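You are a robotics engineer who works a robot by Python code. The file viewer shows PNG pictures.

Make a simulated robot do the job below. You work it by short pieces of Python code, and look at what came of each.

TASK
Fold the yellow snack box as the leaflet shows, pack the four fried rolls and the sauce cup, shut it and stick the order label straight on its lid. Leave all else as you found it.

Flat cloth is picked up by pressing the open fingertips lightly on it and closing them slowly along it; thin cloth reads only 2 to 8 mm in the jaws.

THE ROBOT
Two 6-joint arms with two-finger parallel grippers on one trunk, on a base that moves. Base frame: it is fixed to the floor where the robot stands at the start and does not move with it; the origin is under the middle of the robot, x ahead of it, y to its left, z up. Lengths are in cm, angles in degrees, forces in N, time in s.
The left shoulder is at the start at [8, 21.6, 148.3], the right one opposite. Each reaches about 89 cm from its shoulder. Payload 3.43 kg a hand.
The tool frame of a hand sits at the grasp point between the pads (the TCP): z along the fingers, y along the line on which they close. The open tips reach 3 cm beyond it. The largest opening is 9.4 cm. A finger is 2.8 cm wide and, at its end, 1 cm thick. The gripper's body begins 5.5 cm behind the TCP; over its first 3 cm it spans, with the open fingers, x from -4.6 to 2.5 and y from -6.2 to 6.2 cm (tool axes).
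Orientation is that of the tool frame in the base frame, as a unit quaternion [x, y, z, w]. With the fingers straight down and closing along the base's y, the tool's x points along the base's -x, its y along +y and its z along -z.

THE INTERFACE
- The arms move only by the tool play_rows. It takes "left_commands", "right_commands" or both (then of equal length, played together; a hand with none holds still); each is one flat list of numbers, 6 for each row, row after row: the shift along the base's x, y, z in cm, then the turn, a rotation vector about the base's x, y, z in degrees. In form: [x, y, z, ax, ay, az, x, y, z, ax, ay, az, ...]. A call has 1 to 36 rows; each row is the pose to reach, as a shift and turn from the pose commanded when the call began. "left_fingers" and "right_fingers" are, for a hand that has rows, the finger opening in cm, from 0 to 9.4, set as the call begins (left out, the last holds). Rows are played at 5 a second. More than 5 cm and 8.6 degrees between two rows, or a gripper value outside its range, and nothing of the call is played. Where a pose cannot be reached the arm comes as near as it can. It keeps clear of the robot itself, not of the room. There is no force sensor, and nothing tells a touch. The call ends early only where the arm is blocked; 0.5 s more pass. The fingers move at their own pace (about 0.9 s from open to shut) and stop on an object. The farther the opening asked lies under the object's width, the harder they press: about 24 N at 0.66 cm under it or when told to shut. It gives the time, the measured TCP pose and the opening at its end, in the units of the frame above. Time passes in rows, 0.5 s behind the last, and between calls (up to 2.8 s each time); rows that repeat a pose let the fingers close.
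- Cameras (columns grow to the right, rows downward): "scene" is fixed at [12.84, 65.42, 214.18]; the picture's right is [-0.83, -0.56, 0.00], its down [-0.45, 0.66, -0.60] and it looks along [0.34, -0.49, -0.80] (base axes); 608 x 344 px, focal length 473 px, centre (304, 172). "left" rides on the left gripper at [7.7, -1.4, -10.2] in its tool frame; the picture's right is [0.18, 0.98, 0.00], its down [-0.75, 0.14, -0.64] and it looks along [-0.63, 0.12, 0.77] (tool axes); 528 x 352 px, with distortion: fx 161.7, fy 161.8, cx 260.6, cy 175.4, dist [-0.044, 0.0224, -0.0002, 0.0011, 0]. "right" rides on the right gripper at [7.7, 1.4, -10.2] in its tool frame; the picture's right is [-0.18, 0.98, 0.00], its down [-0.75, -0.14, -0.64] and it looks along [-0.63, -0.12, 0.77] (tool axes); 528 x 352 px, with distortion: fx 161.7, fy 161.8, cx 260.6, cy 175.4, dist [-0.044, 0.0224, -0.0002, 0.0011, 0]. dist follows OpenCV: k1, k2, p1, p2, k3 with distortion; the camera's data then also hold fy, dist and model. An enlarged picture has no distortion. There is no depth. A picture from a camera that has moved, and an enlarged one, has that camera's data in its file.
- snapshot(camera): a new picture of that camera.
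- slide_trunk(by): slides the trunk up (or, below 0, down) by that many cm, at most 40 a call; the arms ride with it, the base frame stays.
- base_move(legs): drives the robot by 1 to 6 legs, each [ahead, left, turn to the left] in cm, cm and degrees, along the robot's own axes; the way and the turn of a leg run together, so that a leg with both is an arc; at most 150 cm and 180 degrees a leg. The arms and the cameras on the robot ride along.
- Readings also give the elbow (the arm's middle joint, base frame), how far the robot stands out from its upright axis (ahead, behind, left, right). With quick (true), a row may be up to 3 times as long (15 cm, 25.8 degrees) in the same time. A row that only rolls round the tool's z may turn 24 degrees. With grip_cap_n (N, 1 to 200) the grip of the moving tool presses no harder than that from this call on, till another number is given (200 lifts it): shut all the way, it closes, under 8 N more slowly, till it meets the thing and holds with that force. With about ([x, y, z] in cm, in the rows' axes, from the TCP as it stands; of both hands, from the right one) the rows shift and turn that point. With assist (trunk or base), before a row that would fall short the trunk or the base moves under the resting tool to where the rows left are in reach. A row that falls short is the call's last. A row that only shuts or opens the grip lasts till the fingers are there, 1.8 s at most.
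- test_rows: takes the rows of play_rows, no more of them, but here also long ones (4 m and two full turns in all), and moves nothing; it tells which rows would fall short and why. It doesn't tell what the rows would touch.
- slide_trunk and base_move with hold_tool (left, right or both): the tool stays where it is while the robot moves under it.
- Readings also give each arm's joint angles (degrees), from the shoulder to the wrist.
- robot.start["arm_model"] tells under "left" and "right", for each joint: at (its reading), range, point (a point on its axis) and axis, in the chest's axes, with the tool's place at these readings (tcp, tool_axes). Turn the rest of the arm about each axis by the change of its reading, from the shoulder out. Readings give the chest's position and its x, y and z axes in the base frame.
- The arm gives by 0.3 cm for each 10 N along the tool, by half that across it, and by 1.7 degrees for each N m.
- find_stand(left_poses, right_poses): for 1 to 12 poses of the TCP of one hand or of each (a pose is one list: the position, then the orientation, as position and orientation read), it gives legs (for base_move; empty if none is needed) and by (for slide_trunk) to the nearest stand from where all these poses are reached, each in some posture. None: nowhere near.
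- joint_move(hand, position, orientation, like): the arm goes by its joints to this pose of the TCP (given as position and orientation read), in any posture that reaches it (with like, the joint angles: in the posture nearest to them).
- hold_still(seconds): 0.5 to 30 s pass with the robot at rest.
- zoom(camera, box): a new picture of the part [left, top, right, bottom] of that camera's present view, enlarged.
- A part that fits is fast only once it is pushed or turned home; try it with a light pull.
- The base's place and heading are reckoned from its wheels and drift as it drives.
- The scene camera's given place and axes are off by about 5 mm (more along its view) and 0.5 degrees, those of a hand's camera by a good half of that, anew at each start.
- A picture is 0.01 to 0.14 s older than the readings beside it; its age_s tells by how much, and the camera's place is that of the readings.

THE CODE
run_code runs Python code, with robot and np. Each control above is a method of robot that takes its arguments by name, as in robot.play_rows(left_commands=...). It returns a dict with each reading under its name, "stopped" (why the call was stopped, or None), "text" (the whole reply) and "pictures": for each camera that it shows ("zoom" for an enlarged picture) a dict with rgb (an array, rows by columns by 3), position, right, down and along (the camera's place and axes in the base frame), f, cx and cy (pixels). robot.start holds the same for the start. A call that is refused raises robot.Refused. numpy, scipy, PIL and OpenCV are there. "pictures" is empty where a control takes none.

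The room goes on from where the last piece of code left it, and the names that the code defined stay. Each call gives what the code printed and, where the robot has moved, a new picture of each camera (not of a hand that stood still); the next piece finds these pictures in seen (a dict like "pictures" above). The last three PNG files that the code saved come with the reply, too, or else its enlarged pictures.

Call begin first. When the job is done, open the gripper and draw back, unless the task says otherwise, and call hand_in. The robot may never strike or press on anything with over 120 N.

Request:
begin()

```text
The code runs in /workdir/runs/start0.
time: 0.0
left_position: [50.75, 50.01, 102.41]
left_orientation: [0.0, 1.0, 0.0, 0.0]
left_grip_width: 9.41
left_joint angles: [33.5, 27.2, 0.0, 79.0, 0.0, -106.2, -33.5]
left_elbow: [24.68, 32.56, 117.59]
right_position: [32.29, -53.2, 102.52]
right_orientation: [0.0, 1.0, 0.0, 0.0]
right_grip_width: 9.41
right_joint angles: [52.4, 9.3, 0.0, 105.5, 0.0, -114.8, -52.4]
right_elbow: [13.81, -28.91, 113.11]
trunk travel left (down, up): [-81.4, 2.6]
robot x, y, heading: [0.25, -0.03, -0.1]
stands out: [56.1, 33.2, 56.2, 59.4]
chest position: [0.15, 0.02, 148.21]
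chest axes: [[1.0, 0.0, -0.0002], [0.0, 1.0, 0.0], [0.0002, 0.0, 1.0]]
at 0 s; pictures: scene, right, left
```

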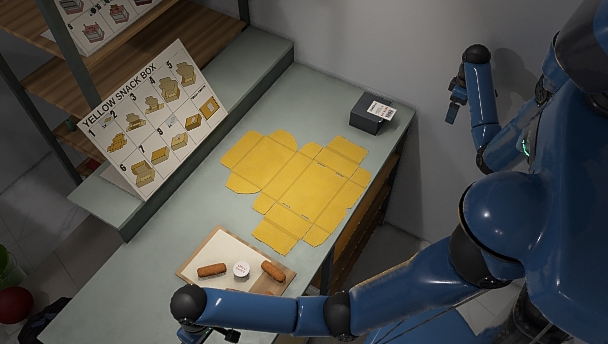

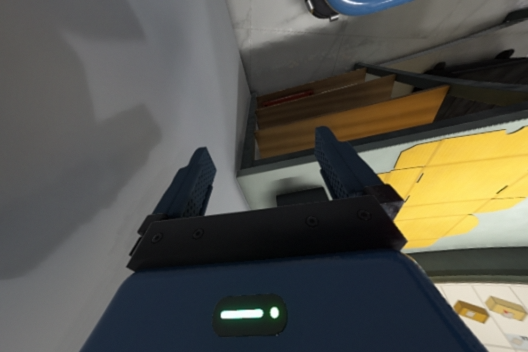

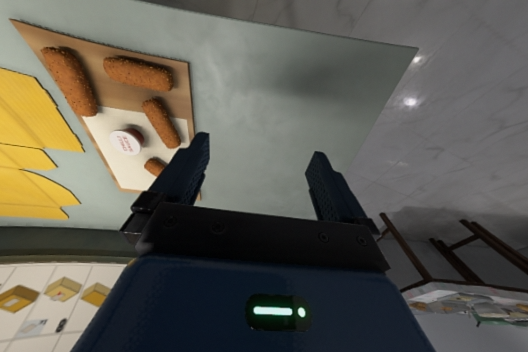

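```python
from PIL import Image
import cv2
print(robot.start.keys())
def save(p,name):
    Image.fromarray(np.asarray(p['rgb']).astype(np.uint8)).save(name)
z=robot.zoom(camera='scene',box=[70,30,240,210]); print(z['text']); save(z['pictures']['zoom'],'a.png'); print(z['pictures']['zoom']['rgb'].shape)
z=robot.zoom(camera='scene',box=[210,110,390,270]); save(z['pictures']['zoom'],'b.png')
print(robot.start['arm_model'])
```

```text
dict_keys(['stopped', 'text', 'time', 'left_position', 'left_orientation', 'left_grip_width', 'left_joint angles', 'left_elbow', 'right_position', 'right_orientation', 'right_grip_width', 'right_joint angles', 'right_elbow', 'trunk travel left (down, up)', 'robot x, y, heading', 'stands out', 'chest position', 'chest axes', 'pictures', 'arm_model'])
1.91 times; it has an f, cx and cy of its own
(344, 608, 3)
{'left': {'at': [33.54, 27.2, 0.0, 79.0, 0.0, -106.21, -33.53], 'range': [[-107.0, 107.0], [-66.0, 124.0], [0.0, 0.0], [2.0, 147.0], [-164.0, 164.0], [-115.0, 115.0], [-172.0, 172.0]], 'point': [[7.97, 21.56, 10.21], [7.97, 21.56, 0.02], [12.12, 24.31, -9.65], [24.53, 32.54, -30.52], [33.53, 38.5, -31.23], [50.81, 49.95, -25.2], [50.81, 49.95, -32.2]], 'axis': [[-0.0002, 0.0, 1.0], [0.5525, -0.8335, 0.0001], [0.0, 0.0, 0.0], [0.5525, -0.8335, 0.0001], [-0.8004, -0.5305, -0.2792], [0.5525, -0.8335, 0.0001], [-0.0001, 0.0, 1.0]], 'slides': [False, False, False, False, False, False, False], 'tcp': [50.81, 49.95, -45.7], 'tool_axes': [[-1.0, -0.0001, -0.0001], [-0.0001, 1.0, 0.0], [0.0001, 0.0, -1.0]]}, 'right': {'at': [52.4, 9.27, 0.0, 105.54, 0.0, -114.81, -52.4], 'range': [[-107.0, 107.0], [-66.0, 124.0], [0.0, 0.0], [2.0, 147.0], [-164.0, 164.0], [-115.0, 115.0], [-172.0, 172.0]], 'point': [[7.97, -21.56, 10.21], [7.97, -21.56, 0.02], [9.04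, -22.95, -10.71], [13.77, -29.08, -35.15], [20.34, -37.62, -34.24], [32.3, -53.15, -25.18], [32.3, -53.15, -32.18]], 'axis': [[0.0002, 0.0, -1.0], [-0.7923, -0.6101, -0.0002], [0.0, 0.0, 0.0], [-0.7923, -0.6101, -0.0002], [0.5537, -0.7192, 0.4198], [-0.7924, -0.6101, -0.0001], [0.0002, -0.0001, -1.0]], 'slides': [False, False, False, False, False, False, False], 'tcp': [32.3, -53.16, -45.68], 'tool_axes': [[-1.0, 0.0, -0.0002], [0.0, 1.0, -0.0001], [0.0002, -0.0001, -1.0]]}}
at 0 s; pictures: a.png, b.png
```

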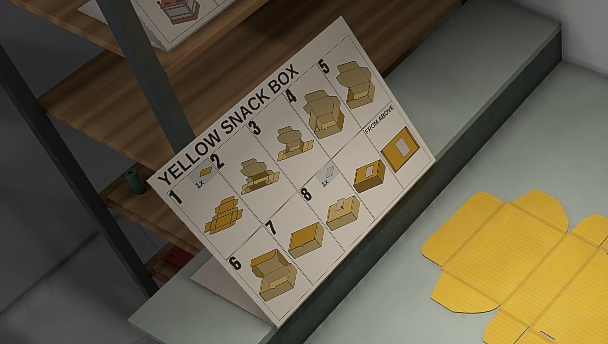

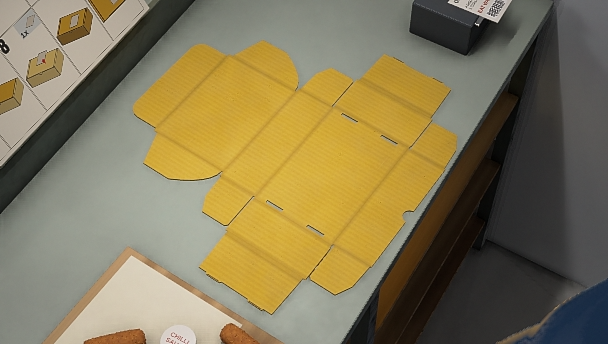

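```python
def zoom(cam,box,name,up=2):
    z=robot.zoom(camera=cam,box=box); p=z['pictures']['zoom']
    im=Image.fromarray(np.asarray(p['rgb']).astype(np.uint8))
    if up!=1: im=im.resize((int(im.width*up),int(im.height*up)),Image.LANCZOS)
    im.save(name); return p
zoom('scene',[90,105,180,156],'a.png')
zoom('scene',[135,55,225,106],'b.png')
zoom('scene',[110,140,200,191],'c.png')
```

```text
at 0 s; pictures: a.png, b.png, c.png
```

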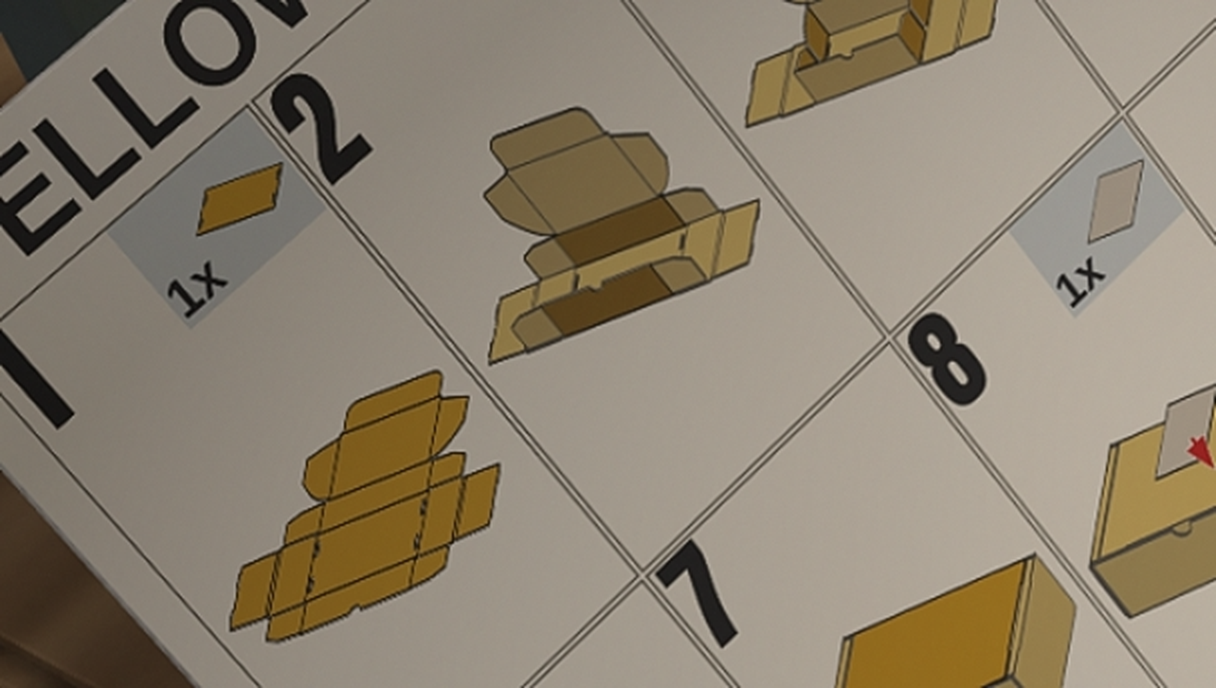

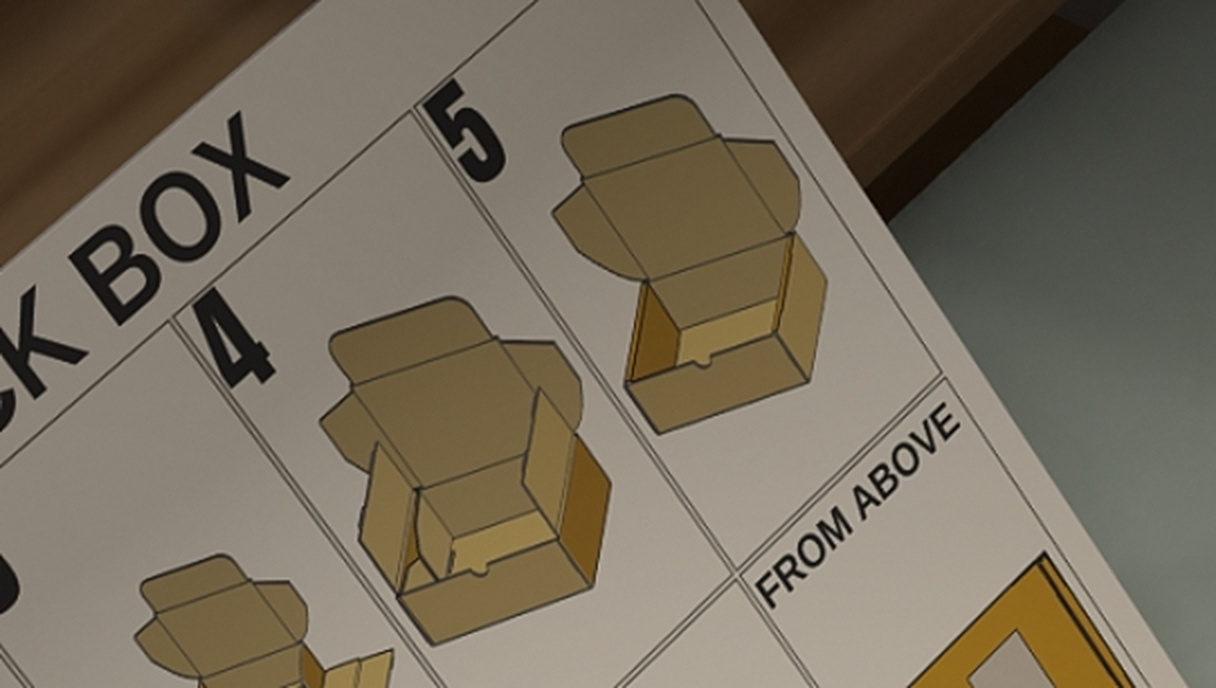

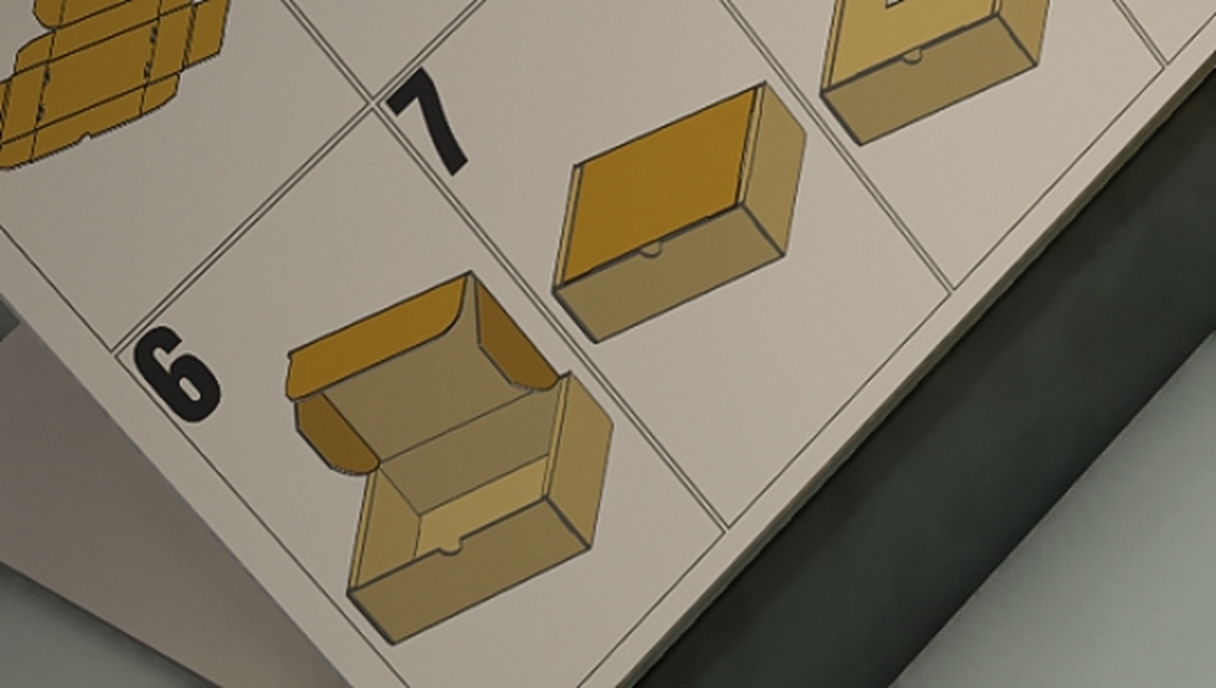

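```python
zoom('scene',[130,85,190,119],'a.png')
zoom('scene',[160,90,235,145],'b.png')
zoom('scene',[335,85,425,140],'c.png')
```

```text
at 0 s; pictures: a.png, b.png, c.png
```

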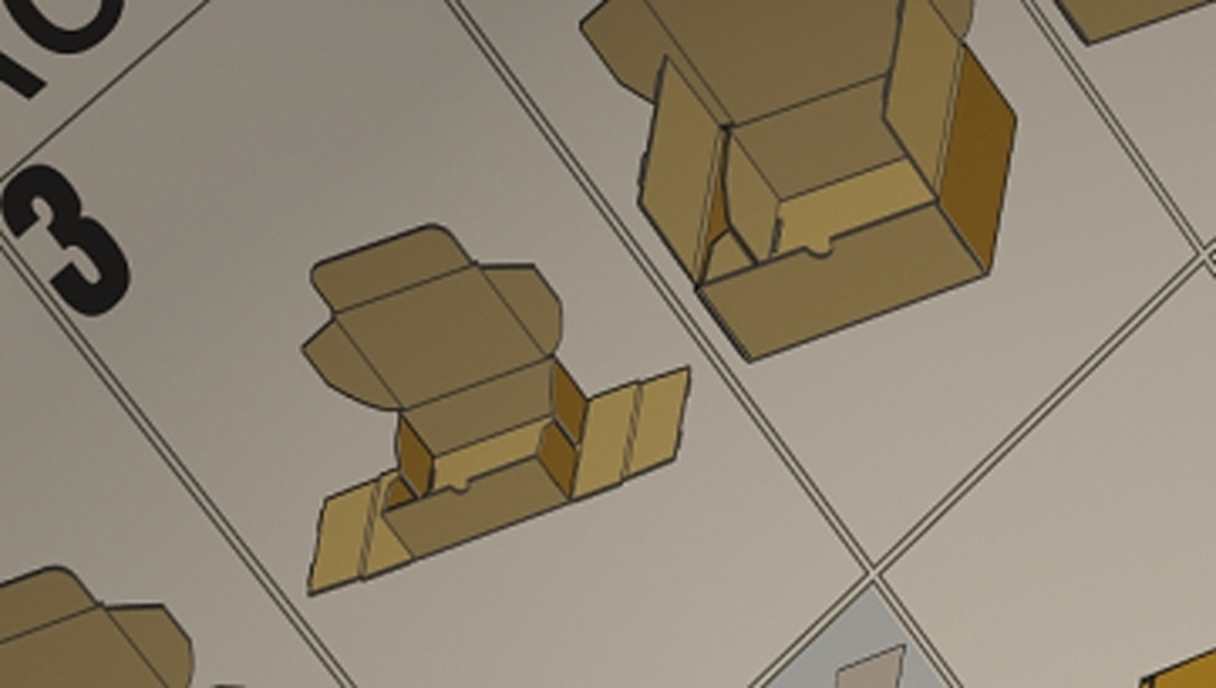

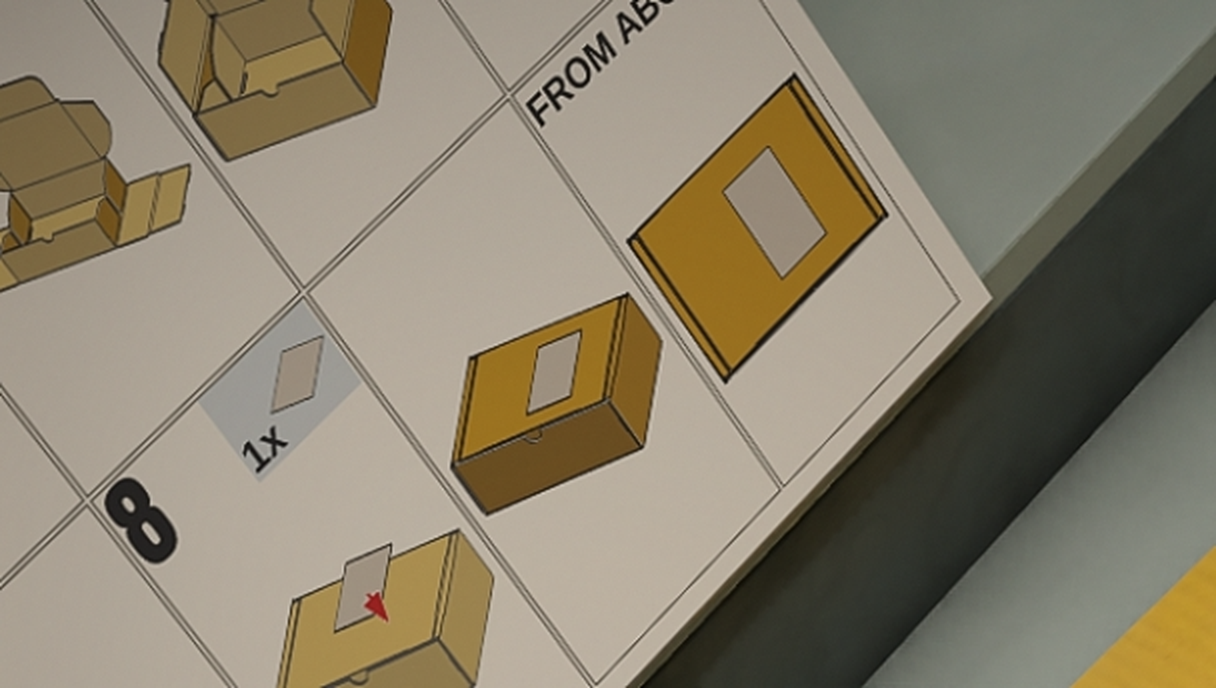

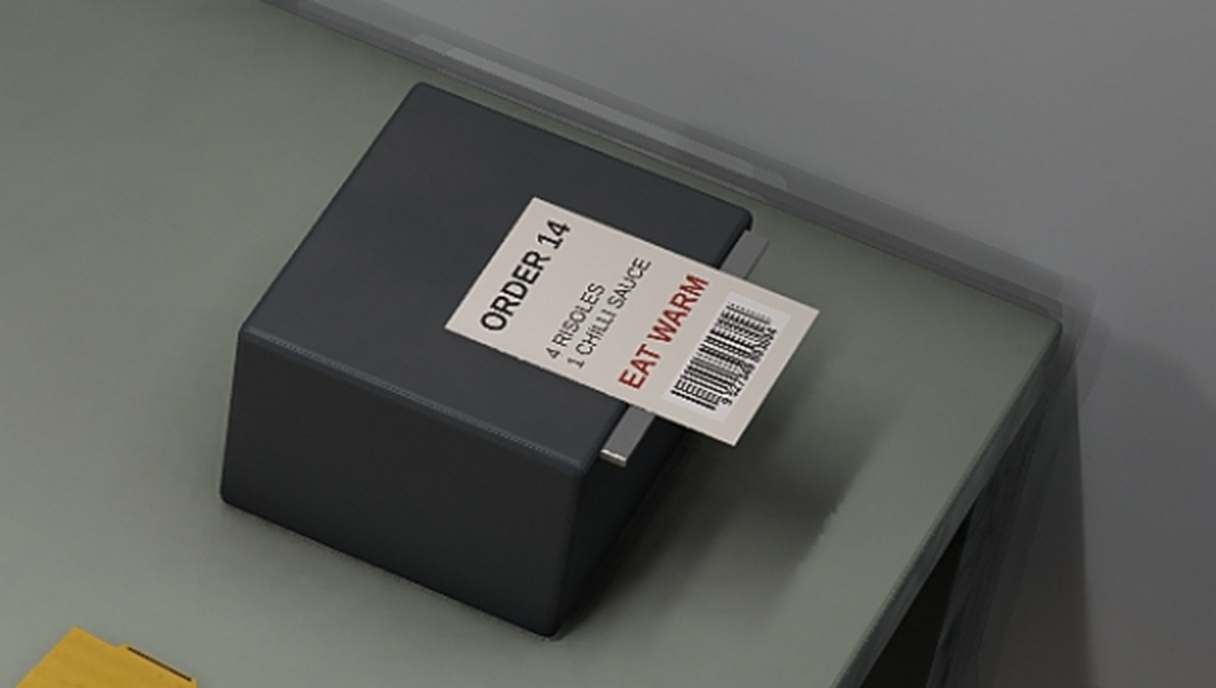

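```python
from scipy.spatial.transform import Rotation as Rot
np.set_printoptions(precision=2,suppress=True,linewidth=150)
S0=robot.start['pictures']
for k,p in S0.items(): print(k,{a:(b if a!='rgb' else None) for a,b in p.items()})
def ray(p,u,v):
    if p.get('dist') is not None and np.any(np.array(p['dist'])!=0):
        K=np.array([[p['f'],0,p['cx']],[0,p.get('fy',p['f']),p['cy']],[0,0,1]])
        xy=cv2.undistortPointsIter(np.array([[[u,v]]],float),K,np.array(p['dist'],float),None,None,(3,100,1e-9))[0,0]
    else: xy=((u-p['cx'])/p['f'],(v-p['cy'])/p.get('fy',p['f']))
    d=np.array(p['right'])*xy[0]+np.array(p['down'])*xy[1]+np.array(p['along'])
    return np.array(p['position'],float),d/np.linalg.norm(d)
def onz(p,u,v,z):
    o,d=ray(p,u,v); return o+d*(z-o[2])/d[2]
def tri(*obs):
    A=np.zeros((3,3));b=np.zeros(3);rs=[]
    for p,u,v in obs:
        o,d=ray(p,u,v);M=np.eye(3)-np.outer(d,d);A+=M;b+=M@o;rs.append((o,M))
    x=np.linalg.solve(A,b)
    return x,[round(float(np.linalg.norm(M@(x-o))),2) for o,M in rs]
def proj(p,X):
    X=np.atleast_2d(np.array(X,float))-np.array(p['position'])
    c=np.stack([X@np.array(p['right']),X@np.array(p['down']),X@np.array(p['along'])],1)
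    x=c[:,0]/c[:,2];y=c[:,1]/c[:,2]
    if p.get('dist') is not None:
        k1,k2,p1,p2,k3=p['dist'];r2=x*x+y*y;f=1+k1*r2+k2*r2**2+k3*r2**3
        x,y=x*f+2*p1*x*y+p2*(r2+2*x*x),y*f+p1*(r2+2*y*y)+2*p2*x*y
    return np.stack([x*p['f']+p['cx'],y*p.get('fy',p['f'])+p['cy']],1)
def ortho(p,z,x0,x1,y0,y1,s=20):
    # top view: up = +x, left = +y
    xs=np.arange(x1,x0,-1/s);ys=np.arange(y1,y0,-1/s)
    X,Y=np.meshgrid(xs,ys,indexing='ij')
    uv=proj(p,np.stack([X.ravel(),Y.ravel(),np.full(X.size,z)],1)).astype(np.float32)
    im=cv2.remap(np.asarray(p['rgb']).astype(np.uint8),uv[:,0].reshape(X.shape),uv[:,1].reshape(X.shape),cv2.INTER_CUBIC)
    im=np.ascontiguousarray(im)
    for x in range(int(np.ceil(x0/5))*5,int(x1)+1,5):
        r=int((x1-x)*s);cv2.line(im,(0,r),(12,r),(255,0,0),1);cv2.putText(im,str(x),(14,r+4),0,0.45,(255,0,0),1)
        for y in range(int(np.ceil(y0/5))*5,int(y1)+1,5):
            cv2.drawMarker(im,(int((y1-y)*s),r),(0,0,255),cv2.MARKER_CROSS,6,1)
    for y in range(int(np.ceil(y0/5))*5,int(y1)+1,5):
        c=int((y1-y)*s);cv2.line(im,(c,0),(c,12),(255,0,0),1);cv2.putText(im,str(y),(c-8,26),0,0.45,(255,0,0),1)
    return im
def up(p,name,k=2):
    im=Image.fromarray(np.asarray(p['rgb']).astype(np.uint8));im.resize((int(im.width*k),int(im.height*k)),Image.LANCZOS).save(name)
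up(S0['left'],'a.png');up(S0['right'],'b.png');up(S0['scene'],'c.png')
```

```text
scene {'position': array([ 12.84,  65.42, 214.18]), 'right': array([-0.83, -0.56,  0.  ]), 'down': array([-0.45,  0.66, -0.6 ]), 'along': array([ 0.34, -0.49, -0.8 ]), 'f': 472.6, 'cx': 304.0, 'cy': 172.0, 'age_s': 0.037, 'rgb': None}
right {'position': array([ 24.36, -51.67, 112.59]), 'right': array([0.18, 0.98, 0.  ]), 'down': array([ 0.75, -0.14,  0.64]), 'along': array([ 0.63, -0.12, -0.77]), 'f': 161.7, 'cx': 260.6, 'cy': 175.4, 'fy': 161.8, 'dist': array([-0.04,  0.02, -0.  ,  0.  ,  0.  ]), 'model': 'radial', 'age_s': 0.032, 'rgb': None}
left {'position': array([ 43.24,  48.54, 112.72]), 'right': array([-0.18,  0.98,  0.  ]), 'down': array([0.75, 0.14, 0.64]), 'along': array([ 0.63,  0.12, -0.77]), 'f': 161.7, 'cx': 260.6, 'cy': 175.4, 'fy': 161.8, 'dist': array([-0.04,  0.02, -0.  ,  0.  ,  0.  ]), 'model': 'radial', 'age_s': 0.022, 'rgb': None}
at 0 s; pictures: a.png, b.png, c.png
```

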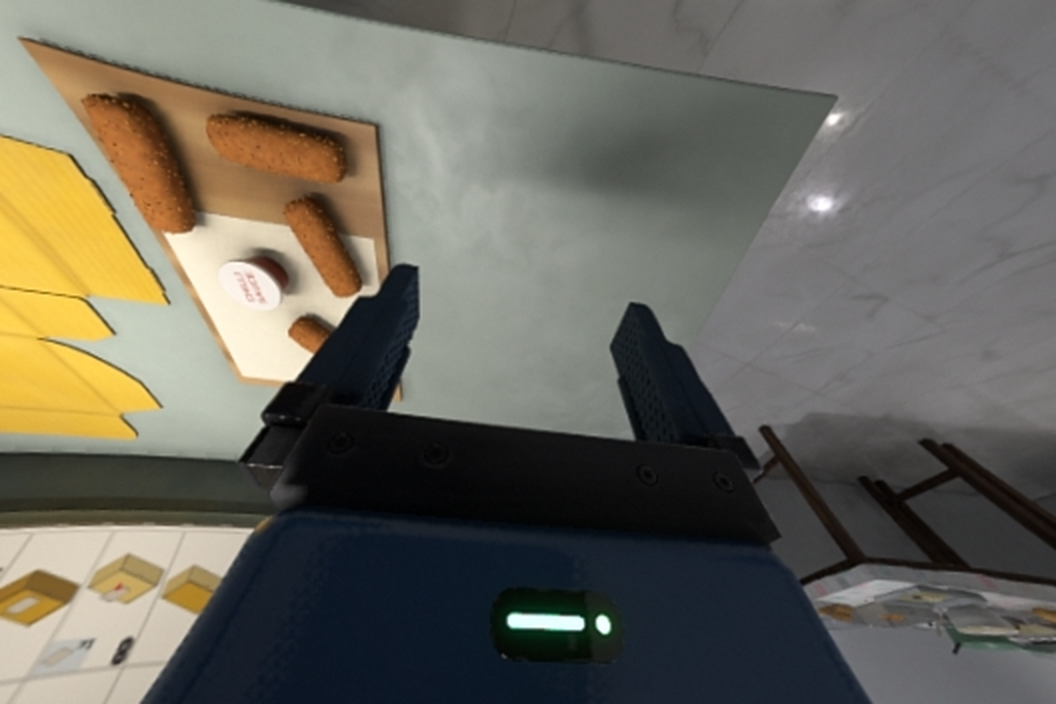

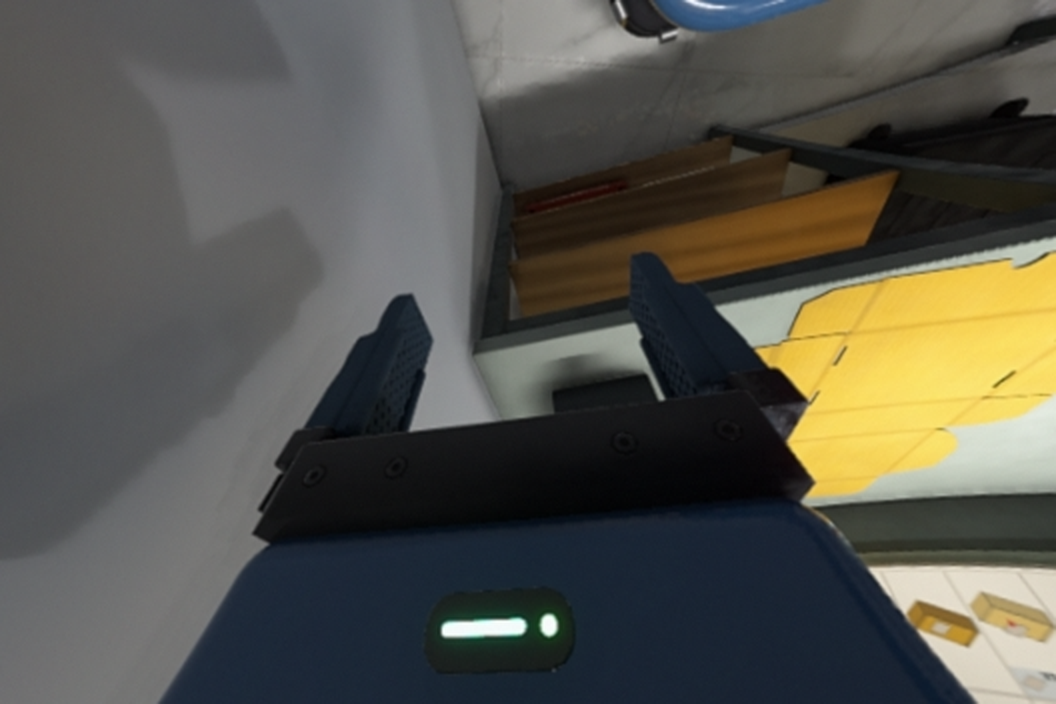

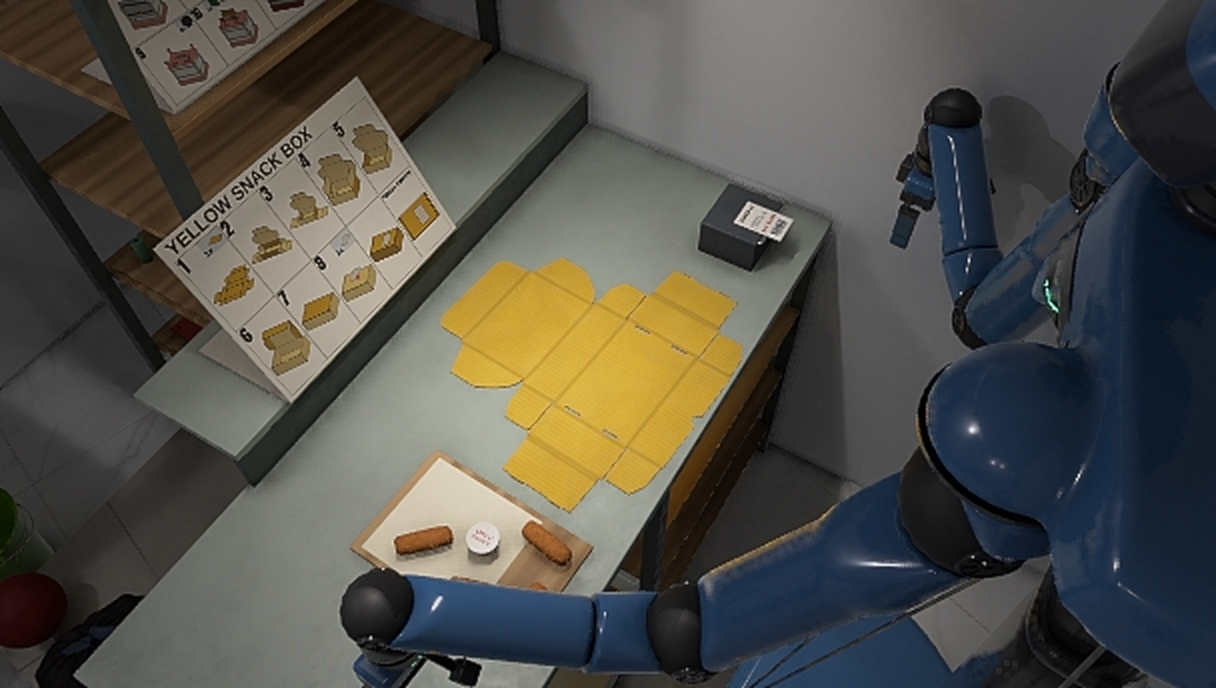

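```python
sc,L,R=S0['scene'],S0['left'],S0['right']
print(tri((sc,296,273),(L,10,19.5)))
print(tri((sc,251.5,233.5),(L,84.5,151.5)))
print(tri((sc,218.5,225),(L,121,191)))
print(tri((sc,415.5,109),(R,237.5,176.5)))
print(tri((sc,241.5,269),(L,125.5,142.5)))
```

```text
(array([47.99, 18.01, 84.32]), [0.17, 0.17])
(array([67.66, 14.64, 83.43]), [0.09, 0.09])
(array([77.86, 18.72, 84.46]), [0.34, 0.34])
(array([ 48.53, -62.12,  83.64]), [0.89, 0.89])
(array([61.39, 26.83, 86.75]), [0.08, 0.08])
at 0 s; pictures: none, as the robot has not moved
```

```python
zb=robot.zoom(camera='scene',box=[210,110,390,270])['pictures']['zoom']
Image.fromarray(ortho(zb,84,40,105,-48,22,16)).save('a.png')
Image.fromarray(ortho(sc,84,35,125,-70,70,8)).save('b.png')
```

```text
at 0 s; pictures: a.png, b.png
```

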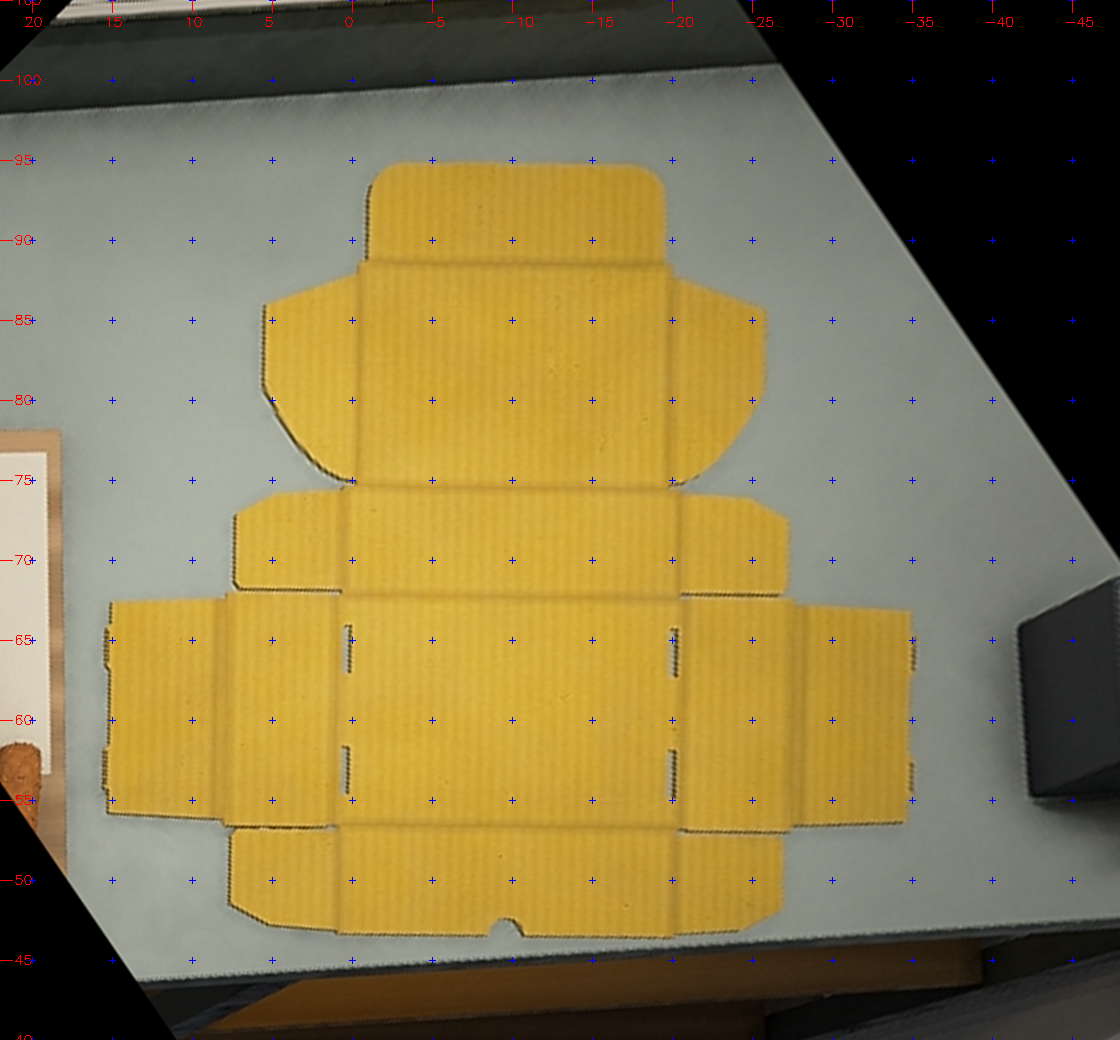

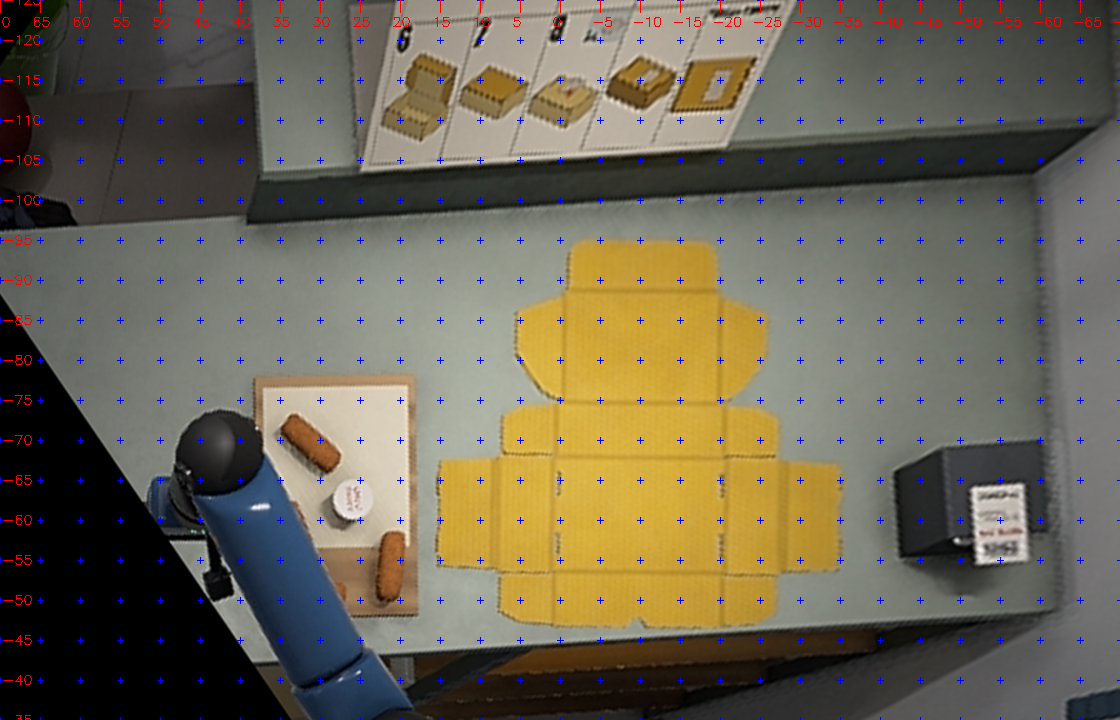

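```python
from scipy.spatial.transform import Slerp
AM=robot.start['arm_model']
ST=dict(robot.start)
def nrm(v): v=np.array(v,float); return v/np.linalg.norm(v)
def ori(z,x=None,y=None):
    z=nrm(z)
    if x is not None:
        x=np.array(x,float);x=nrm(x-z*(x@z));y=np.cross(z,x)
    else:
        y=np.array(y,float);y=nrm(y-z*(y@z));x=np.cross(y,z)
    return Rot.from_matrix(np.stack([x,y,z],1))
DOWN=ori([0,0,-1],x=[-1,0,0])
def Rz(a): return Rot.from_euler('z',a,degrees=True)
def Ry(a): return Rot.from_euler('y',a,degrees=True)
def Rx(a): return Rot.from_euler('x',a,degrees=True)
def meas(h): return np.array(ST[h+'_position'],float),Rot.from_quat(ST[h+'_orientation'])
CMD={h:meas(h) for h in('left','right')}
def sync(*hs):
    for h in hs or ('left','right'): CMD[h]=meas(h)
def upd(r):
    for k,v in r.items():
        if k!='pictures': ST[k]=v
def status():
    for h in('left','right'):
        p,R_=meas(h);print(h,p,'err',p-CMD[h][0],'rot %.1f'%np.degrees((R_*CMD[h][1].inv()).magnitude()),'w',ST[h+'_grip_width'],'q',np.round(ST[h+'_joint angles']))
def interp(start,wps,step,astep):
    out=[];p0,R0=start
    for p1,R1 in wps:
        p1=np.array(p1,float);R1=R0 if R1 is None else R1
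        rv=(R1*R0.inv()).as_rotvec()
        n=max(1,int(np.ceil(max(np.linalg.norm(p1-p0)/step,np.degrees(np.linalg.norm(rv))/astep)-1e-6)))
        for i in range(1,n+1): out.append((p0+(p1-p0)*i/n,Rot.from_rotvec(rv*i/n)*R0))
        p0,R0=p1,R1
    return out
def rows(base,seq):
    o=[]
    for p,R_ in seq: o+=list(p-base[0])+list(np.degrees((R_*base[1].inv()).as_rotvec()))
    return [float(x) for x in o]
def play(left=None,right=None,lf=None,rf=None,step=3.0,astep=7.0,cap=None,quiet=False):
    seq={}
    for h,w,f in(('left',left,lf),('right',right,rf)):
        if w is None and f is not None: w=[CMD[h]]
        if w is not None:
            if isinstance(w,tuple): w=[w]
            seq[h]=interp(CMD[h],w,step,astep)
    n=max(len(s) for s in seq.values())
    for h in seq: seq[h]+= [seq[h][-1]]*(n-len(seq[h]))
    i=0
    while i<n:
        kw={}
        j=min(n,i+36)
        for h in seq:
            kw[h+'_commands']=rows(CMD[h],seq[h][i:j])
            f=lf if h=='left' else rf
            if f is not None and i==0: kw[h+'_fingers']=float(f)
        if cap is not None: kw['grip_cap_n']=cap
        r=robot.play_rows(**kw);upd(r)
        global LAST; LAST=r
        if r['stopped']:
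            print('STOPPED',r['stopped']);print(r['text']);sync(*seq.keys());raise RuntimeError('stopped')
        for h in seq: CMD[h]=seq[h][j-1]
        i=j
    if not quiet: status()
    return r
def fk(h,q):
    m=AM[h];Rr=np.eye(3);t=np.zeros(3);pts=[]
    for i in range(7):
        pts.append(Rr@np.array(m['point'][i])+t)
        if i==2: continue
        a=nrm(m['axis'][i]);Ri=Rot.from_rotvec(a*np.radians(q[i]-m['at'][i])).as_matrix();pi=np.array(m['point'][i])
        t=Rr@(pi-Ri@pi)+t;Rr=Rr@Ri
    C=np.array(ST['chest axes']).T;c=np.array(ST['chest position'])
    return c+C@(Rr@np.array(m['tcp'])+t),Rot.from_matrix(C@Rr@np.array(m['tool_axes']).T),[c+C@p for p in pts]
from scipy.optimize import least_squares
def ik(h,p,R_,q0=None):
    q0=np.array(ST[h+'_joint angles'] if q0 is None else q0,float);idx=[0,1,3,4,5,6]
    lo=np.array([AM[h]['range'][i][0] for i in idx]);hi=np.array([AM[h]['range'][i][1] for i in idx])
    def f(x):
        q=np.zeros(7);q[idx]=x;pp,RR,_=fk(h,q);return np.r_[pp-p,20*(RR*R_.inv()).as_rotvec()]
    s=least_squares(f,np.clip(q0[idx],lo+.1,hi-.1),bounds=(lo,hi),max_nfev=60)
    q=np.zeros(7);q[idx]=s.x;return q,float(np.linalg.norm(s.fun))
def chk(h,wps,q0=None,start=None,every=False):
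    if isinstance(wps,tuple): wps=[wps]
    q=ST[h+'_joint angles'] if q0 is None else q0;worst=0
    for p,R_ in interp(start or CMD[h],wps,6,15):
        q,e=ik(h,p,R_,q);worst=max(worst,e)
        if every: print(p,np.round(q),round(e,2))
    print(h,'end q',np.round(q),'worst',round(worst,2),'elbow',fk(h,q)[2][3],'wrist',fk(h,q)[2][5]);return q
print(fk('left',ST['left_joint angles'])[0],fk('right',ST['right_joint angles'])[0])
r=play(left=([45,40,118],Ry(-15)*DOWN),right=([45,-35,118],Ry(-15)*DOWN))
print(r['text'])
```

```text
[ 50.97  49.94 102.5 ] [ 32.45 -53.16 102.52]
left [ 50.27  48.58 104.75] err [  5.27   8.58 -13.25] rot 12.8 w 9.41 q [  33.   25.    0.   87.    1. -110.  -33.]
right [ 32.88 -52.4  103.06] err [-12.12 -17.4  -14.94] rot 14.3 w 9.41 q [  51.    9.    0.  107.    0. -115.  -51.]
time: 1.2
left_position: [50.27, 48.58, 104.75]
left_orientation: [0.0, 1.0, -0.001, 0.019]
left_grip_width: 9.41
left_joint angles: [33.2, 24.8, 0.0, 87.0, 1.4, -110.0, -32.7]
left_elbow: [23.4, 31.71, 116.82]
right_position: [32.88, -52.4, 103.06]
right_orientation: [0.0, 1.0, -0.002, 0.006]
right_grip_width: 9.41
right_joint angles: [51.4, 8.8, 0.0, 106.9, 0.5, -115.2, -51.2]
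right_elbow: [13.83, -28.93, 113.02]
right hand out of reach, approached as far as the arm can: row 1 (row 1: joint 5 at its end (1 is at the shoulder); short by 1.8 cm and 1.0 degrees)
left joints allow a turn about the tool's z of: [140.0, -200.0]
right joints allow a turn about the tool's z of: [220.0, -120.0]
trunk travel left (down, up): [-81.4, 2.6]
robot x, y, heading: [0.25, -0.03, -0.1]
stands out: [54.9, 33.2, 54.8, 58.6]
chest position: [0.14, 0.03, 148.21]
chest axes: [[1.0, 0.0, -0.0001], [0.0, 1.0, -0.0001], [0.0001, 0.0001, 1.0]]
at 1 s; pictures: scene, right, left
```

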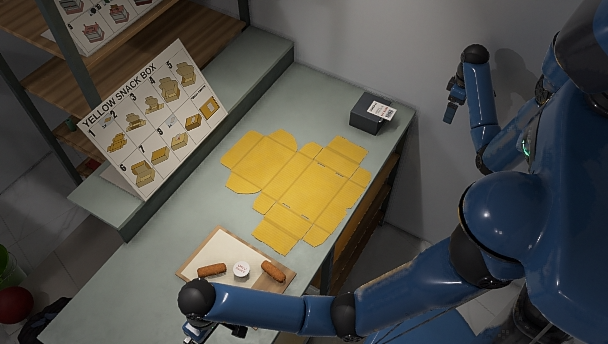

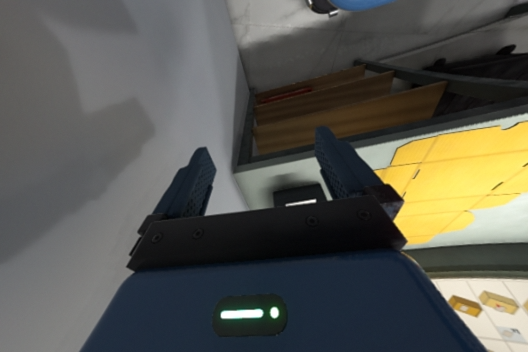

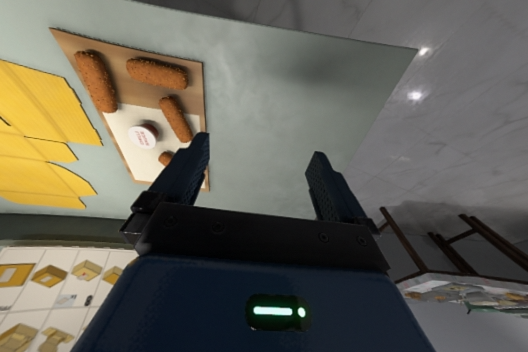

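```python
def play(left=None,right=None,lf=None,rf=None,step=3.0,astep=7.0,cap=None,quiet=False):
    global LAST
    seq={}
    for h,w,f in(('left',left,lf),('right',right,rf)):
        if w is None and f is not None: w=[CMD[h]]
        if w is not None:
            if isinstance(w,tuple): w=[w]
            seq[h]=interp(CMD[h],w,step,astep)
    n=max(len(s) for s in seq.values())
    for h in seq: seq[h]+= [seq[h][-1]]*(n-len(seq[h]))
    i=0
    while i<n:
        kw={}
        j=min(n,i+36)
        for h in seq:
            kw[h+'_commands']=rows(CMD[h],seq[h][i:j])
            f=lf if h=='left' else rf
            if f is not None and i==0: kw[h+'_fingers']=float(f)
        if cap is not None: kw['grip_cap_n']=cap
        r=robot.play_rows(**kw);upd(r);LAST=r
        extra=[l for l in r['text'].split('\n') if not any(l.startswith(s) for s in('time','left_','right_','left joints','right joints','trunk travel','robot x','stands out','chest '))]
        if extra: print('NOTE',extra)
        if r['stopped'] or 'out of reach' in r['text']:
            print('STOPPED',r['stopped']);sync(*seq.keys());status();raise RuntimeError('stopped')
        for h in seq: CMD[h]=seq[h][j-1]
        i=j
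    if not quiet: status()
    return r
sync()
T30=Ry(-30)*DOWN
wl=[([54,42,106],T30),([54,32,118],T30)]
wr=[([40,-48,104],T30),([50,-32,118],T30)]
chk('left',wl);chk('right',wr)
play(left=wl,right=wr);
```

```text
left end q [  16.   16.    0.  123.    9. -109.  -11.] worst 0.0 elbow [ 20.96  25.35 114.34] wrist [ 43.75  32.   135.75]
right end q [  18.   11.    0.  130.   10. -112.  -12.] worst 0.0 elbow [ 18.1  -24.83 113.35] wrist [ 39.75 -31.99 135.76]
left [ 53.81  32.07 117.9 ] err [-0.19  0.07 -0.1 ] rot 0.3 w 9.41 q [  16.   15.    0.  123.    8. -109.  -11.]
right [ 49.95 -32.28 117.91] err [-0.05 -0.28 -0.09] rot 0.0 w 9.41 q [  19.   11.    0.  130.   10. -112.  -12.]
at 4 s; pictures: scene, right, left
```

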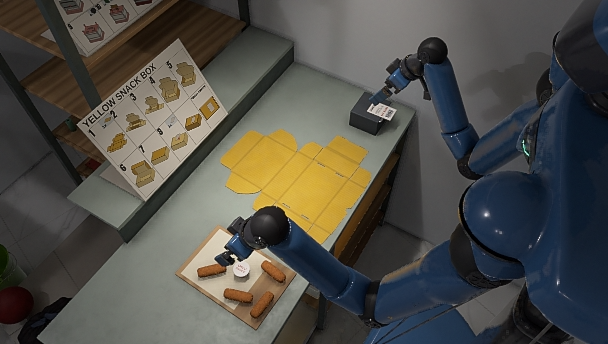

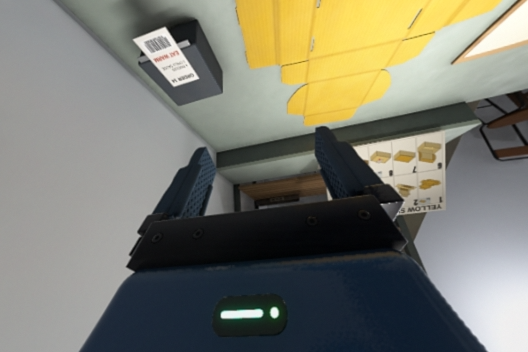

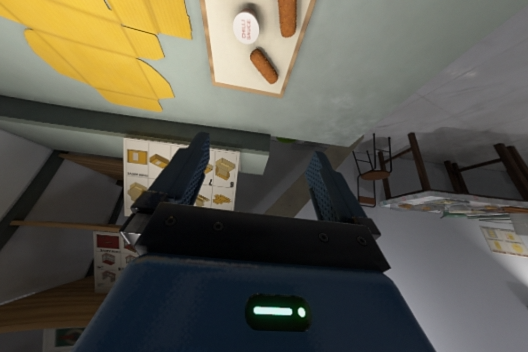

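```python
r=robot.base_move(legs=[[6,-8,0]]);upd(r);print(r['text'])
r=robot.slide_trunk(by=-10);upd(r);print(r['text']);sync()
p=zoom('scene',[185,85,235,130],'a.png')
```

```text
time: 6.2
left_position: [60.17, 23.41, 117.91]
left_orientation: [0.0, 0.966, 0.002, 0.259]
left_grip_width: 9.41
left_joint angles: [16.2, 15.3, 0.0, 123.3, 8.3, -109.2, -11.1]
left_elbow: [27.16, 16.87, 114.47]
right_position: [56.07, -40.76, 117.77]
right_orientation: [0.001, 0.966, 0.0, 0.258]
right_grip_width: 9.41
right_joint angles: [18.7, 10.8, 0.0, 130.1, 10.0, -111.9, -12.6]
right_elbow: [23.91, -32.95, 113.42]
trunk travel left (down, up): [-81.4, 2.6]
robot x, y, heading: [6.12, -7.84, -0.4]
stands out: [56.7, 38.9, 37.9, 38.6]
chest position: [6.38, -8.44, 148.12]
chest axes: [[1.0, -0.0026, -0.0015], [0.0026, 1.0, 0.0019], [0.0015, -0.0019, 1.0]]
time: 8.0
left_position: [59.91, 23.85, 107.92]
left_orientation: [-0.001, 0.966, 0.001, 0.26]
left_grip_width: 9.41
left_joint angles: [16.2, 15.4, 0.0, 123.3, 8.3, -109.3, -11.1]
left_elbow: [26.56, 17.24, 104.27]
right_position: [55.98, -40.37, 107.98]
right_orientation: [0.001, 0.966, 0.001, 0.259]
right_grip_width: 9.41
right_joint angles: [18.6, 10.9, 0.0, 130.1, 10.0, -112.0, -12.5]
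right_elbow: [24.12, -33.12, 103.3]
trunk travel left (down, up): [-71.4, 12.6]
robot x, y, heading: [6.09, -7.79, -0.3]
stands out: [56.5, 38.9, 38.1, 38.4]
chest position: [6.14, -8.12, 138.17]
chest axes: [[1.0, -0.0022, -0.0004], [0.0022, 1.0, 0.0001], [0.0004, -0.0001, 1.0]]
at 8 s; pictures: scene, right, left, a.png
```

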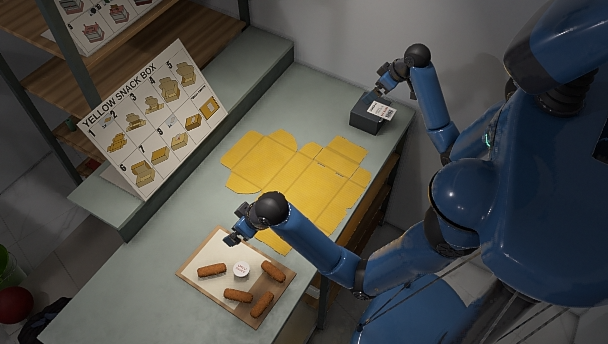

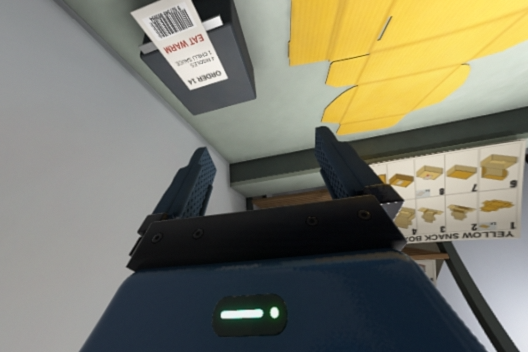

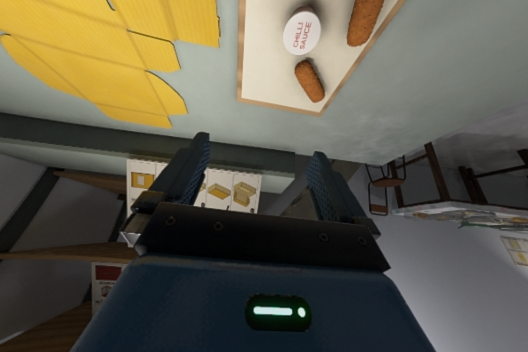

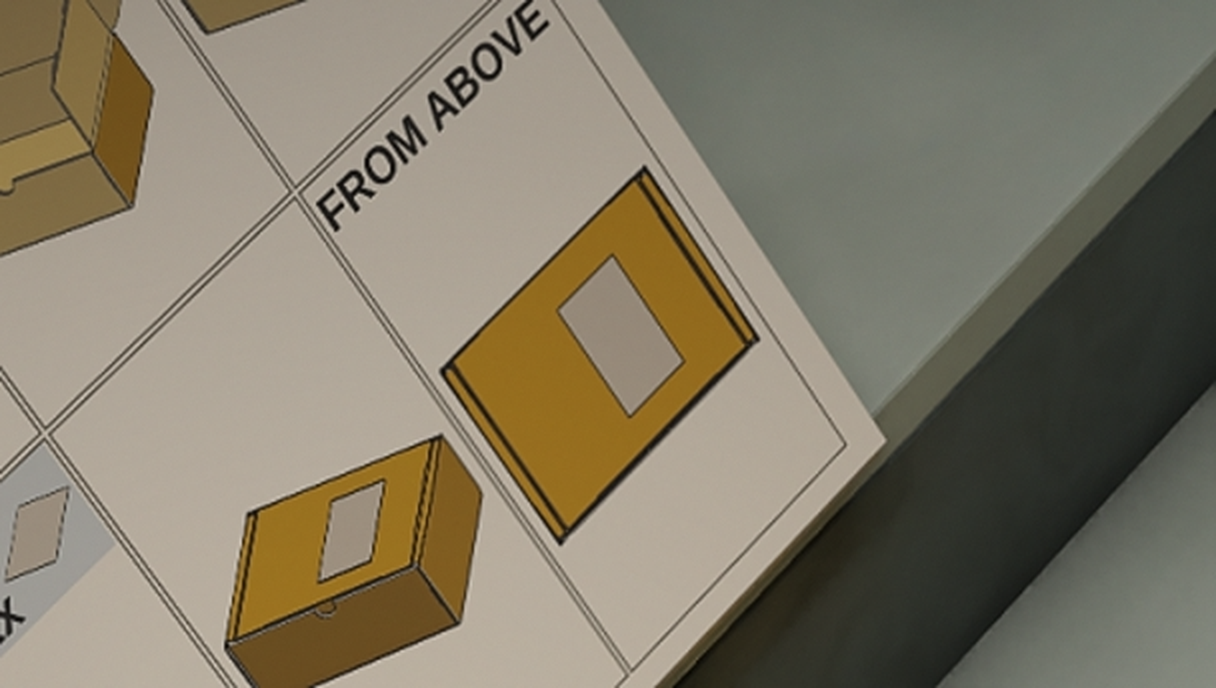

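```python
H=cv2.getPerspectiveTransform(np.float32([[441,371],[645,167],[759,339],[561,544]]),np.float32([[0,0],[21.8,0],[21.8,14.4],[0,14.4]]))
print(cv2.perspectiveTransform(np.float32([[[557,311],[612,254],[685,361],[630,417]]]),H))
wr=[([62,-10,101],DOWN)]
wl=[([58,34,108],T30)]
chk('right',wr)
play(right=wr,left=wl,rf=9.4)
p=robot.snapshot(camera='right')['pictures']['right']
Image.fromarray(ortho(p,84,40,105,-48,22,16)).save('a.png')
P1=p
```

```text
[[[ 9.84  2.75]
  [15.85  2.67]
  [15.93 11.67]
  [ 9.91 11.64]]]
right end q [ -22.   31.    0.   88.   -0. -115.   22.] worst 1.94 elbow [ 34.06 -21.47 108.87] wrist [ 61.58 -10.16 120.57]
NOTE ['right hand out of reach, approached as far as the arm can: row 4 (row 4: joint 5 at its end (1 is at the shoulder); short by 2.8 cm and 3.0 degrees)']
STOPPED None
left [ 57.98  33.83 108.05] err [0. 0. 0.] rot 0.0 w 9.41 q [  31.   18.    0.  119.   16. -110.  -22.]
right [ 57.73 -32.31 105.62] err [0. 0. 0.] rot 0.0 w 9.41 q [   4.   13.    0.  124.    2. -115.   -3.]
Traceback (most recent call last):
  File "code10", line 7, in <module>
    play(right=wr,left=wl,rf=9.4)
    ~~~~^^^^^^^^^^^^^^^^^^^^^^^^^
  File "code8", line 25, in play
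    print('STOPPED',r['stopped']);sync(*seq.keys());status();raise RuntimeError('stopped')
                                                             ^^^^^^^^^^^^^^^^^^^^^^^^^^^^^
RuntimeError: stopped
at 10 s; pictures: scene, right, left
```

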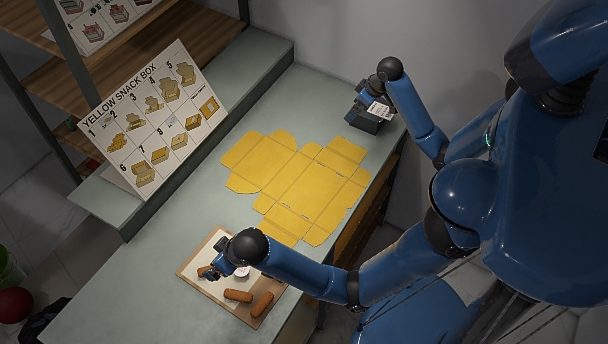

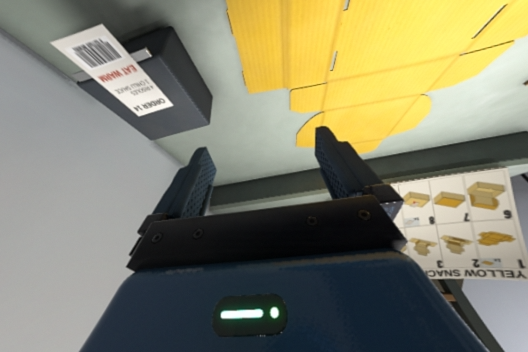

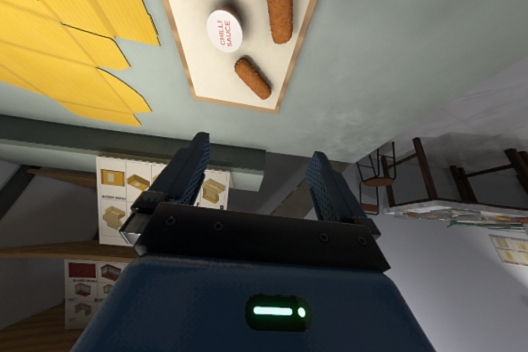

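```python
r=robot.slide_trunk(by=6);upd(r);sync()
def pre(h,wps):
    if isinstance(wps,tuple): wps=[wps]
    q=np.array(ST[h+'_joint angles'],float);bad=[]
    for p,R_ in interp(CMD[h],wps,5,10):
        q2,e=ik(h,p,R_,q)
        if e>0.1 or np.abs(q2-q).max()>45: bad.append((np.round(p,1),np.round(q2),round(e,2)))
        q=q2
    return bad
def go(left=None,right=None,**kw):
    for h,w in(('left',left),('right',right)):
        if w is not None:
            b=pre(h,w)
            if b:
                print('PRECHECK',h,*b[:3],sep='\n  ');raise RuntimeError('precheck')
    return play(left=left,right=right,**kw)
def snap(c): return robot.snapshot(camera=c)['pictures'][c]
go(right=[([60,-20,101],Ry(-15)*DOWN),([60,-10,99],DOWN)])
P1=snap('right')
Image.fromarray(ortho(P1,84,40,105,-48,22,16)).save('a.png')
```

```text
left [ 58.13  33.99 113.87] err [ 0.16  0.12 -0.05] rot 0.0 w 9.41 q [  31.   18.    0.  119.   16. -110.  -22.]
right [ 60.13 -10.11  98.96] err [ 0.13 -0.11 -0.04] rot 0.2 w 9.41 q [ -23.   25.    0.   83.    0. -108.   23.]
at 15 s; pictures: scene, right, left, a.png
```

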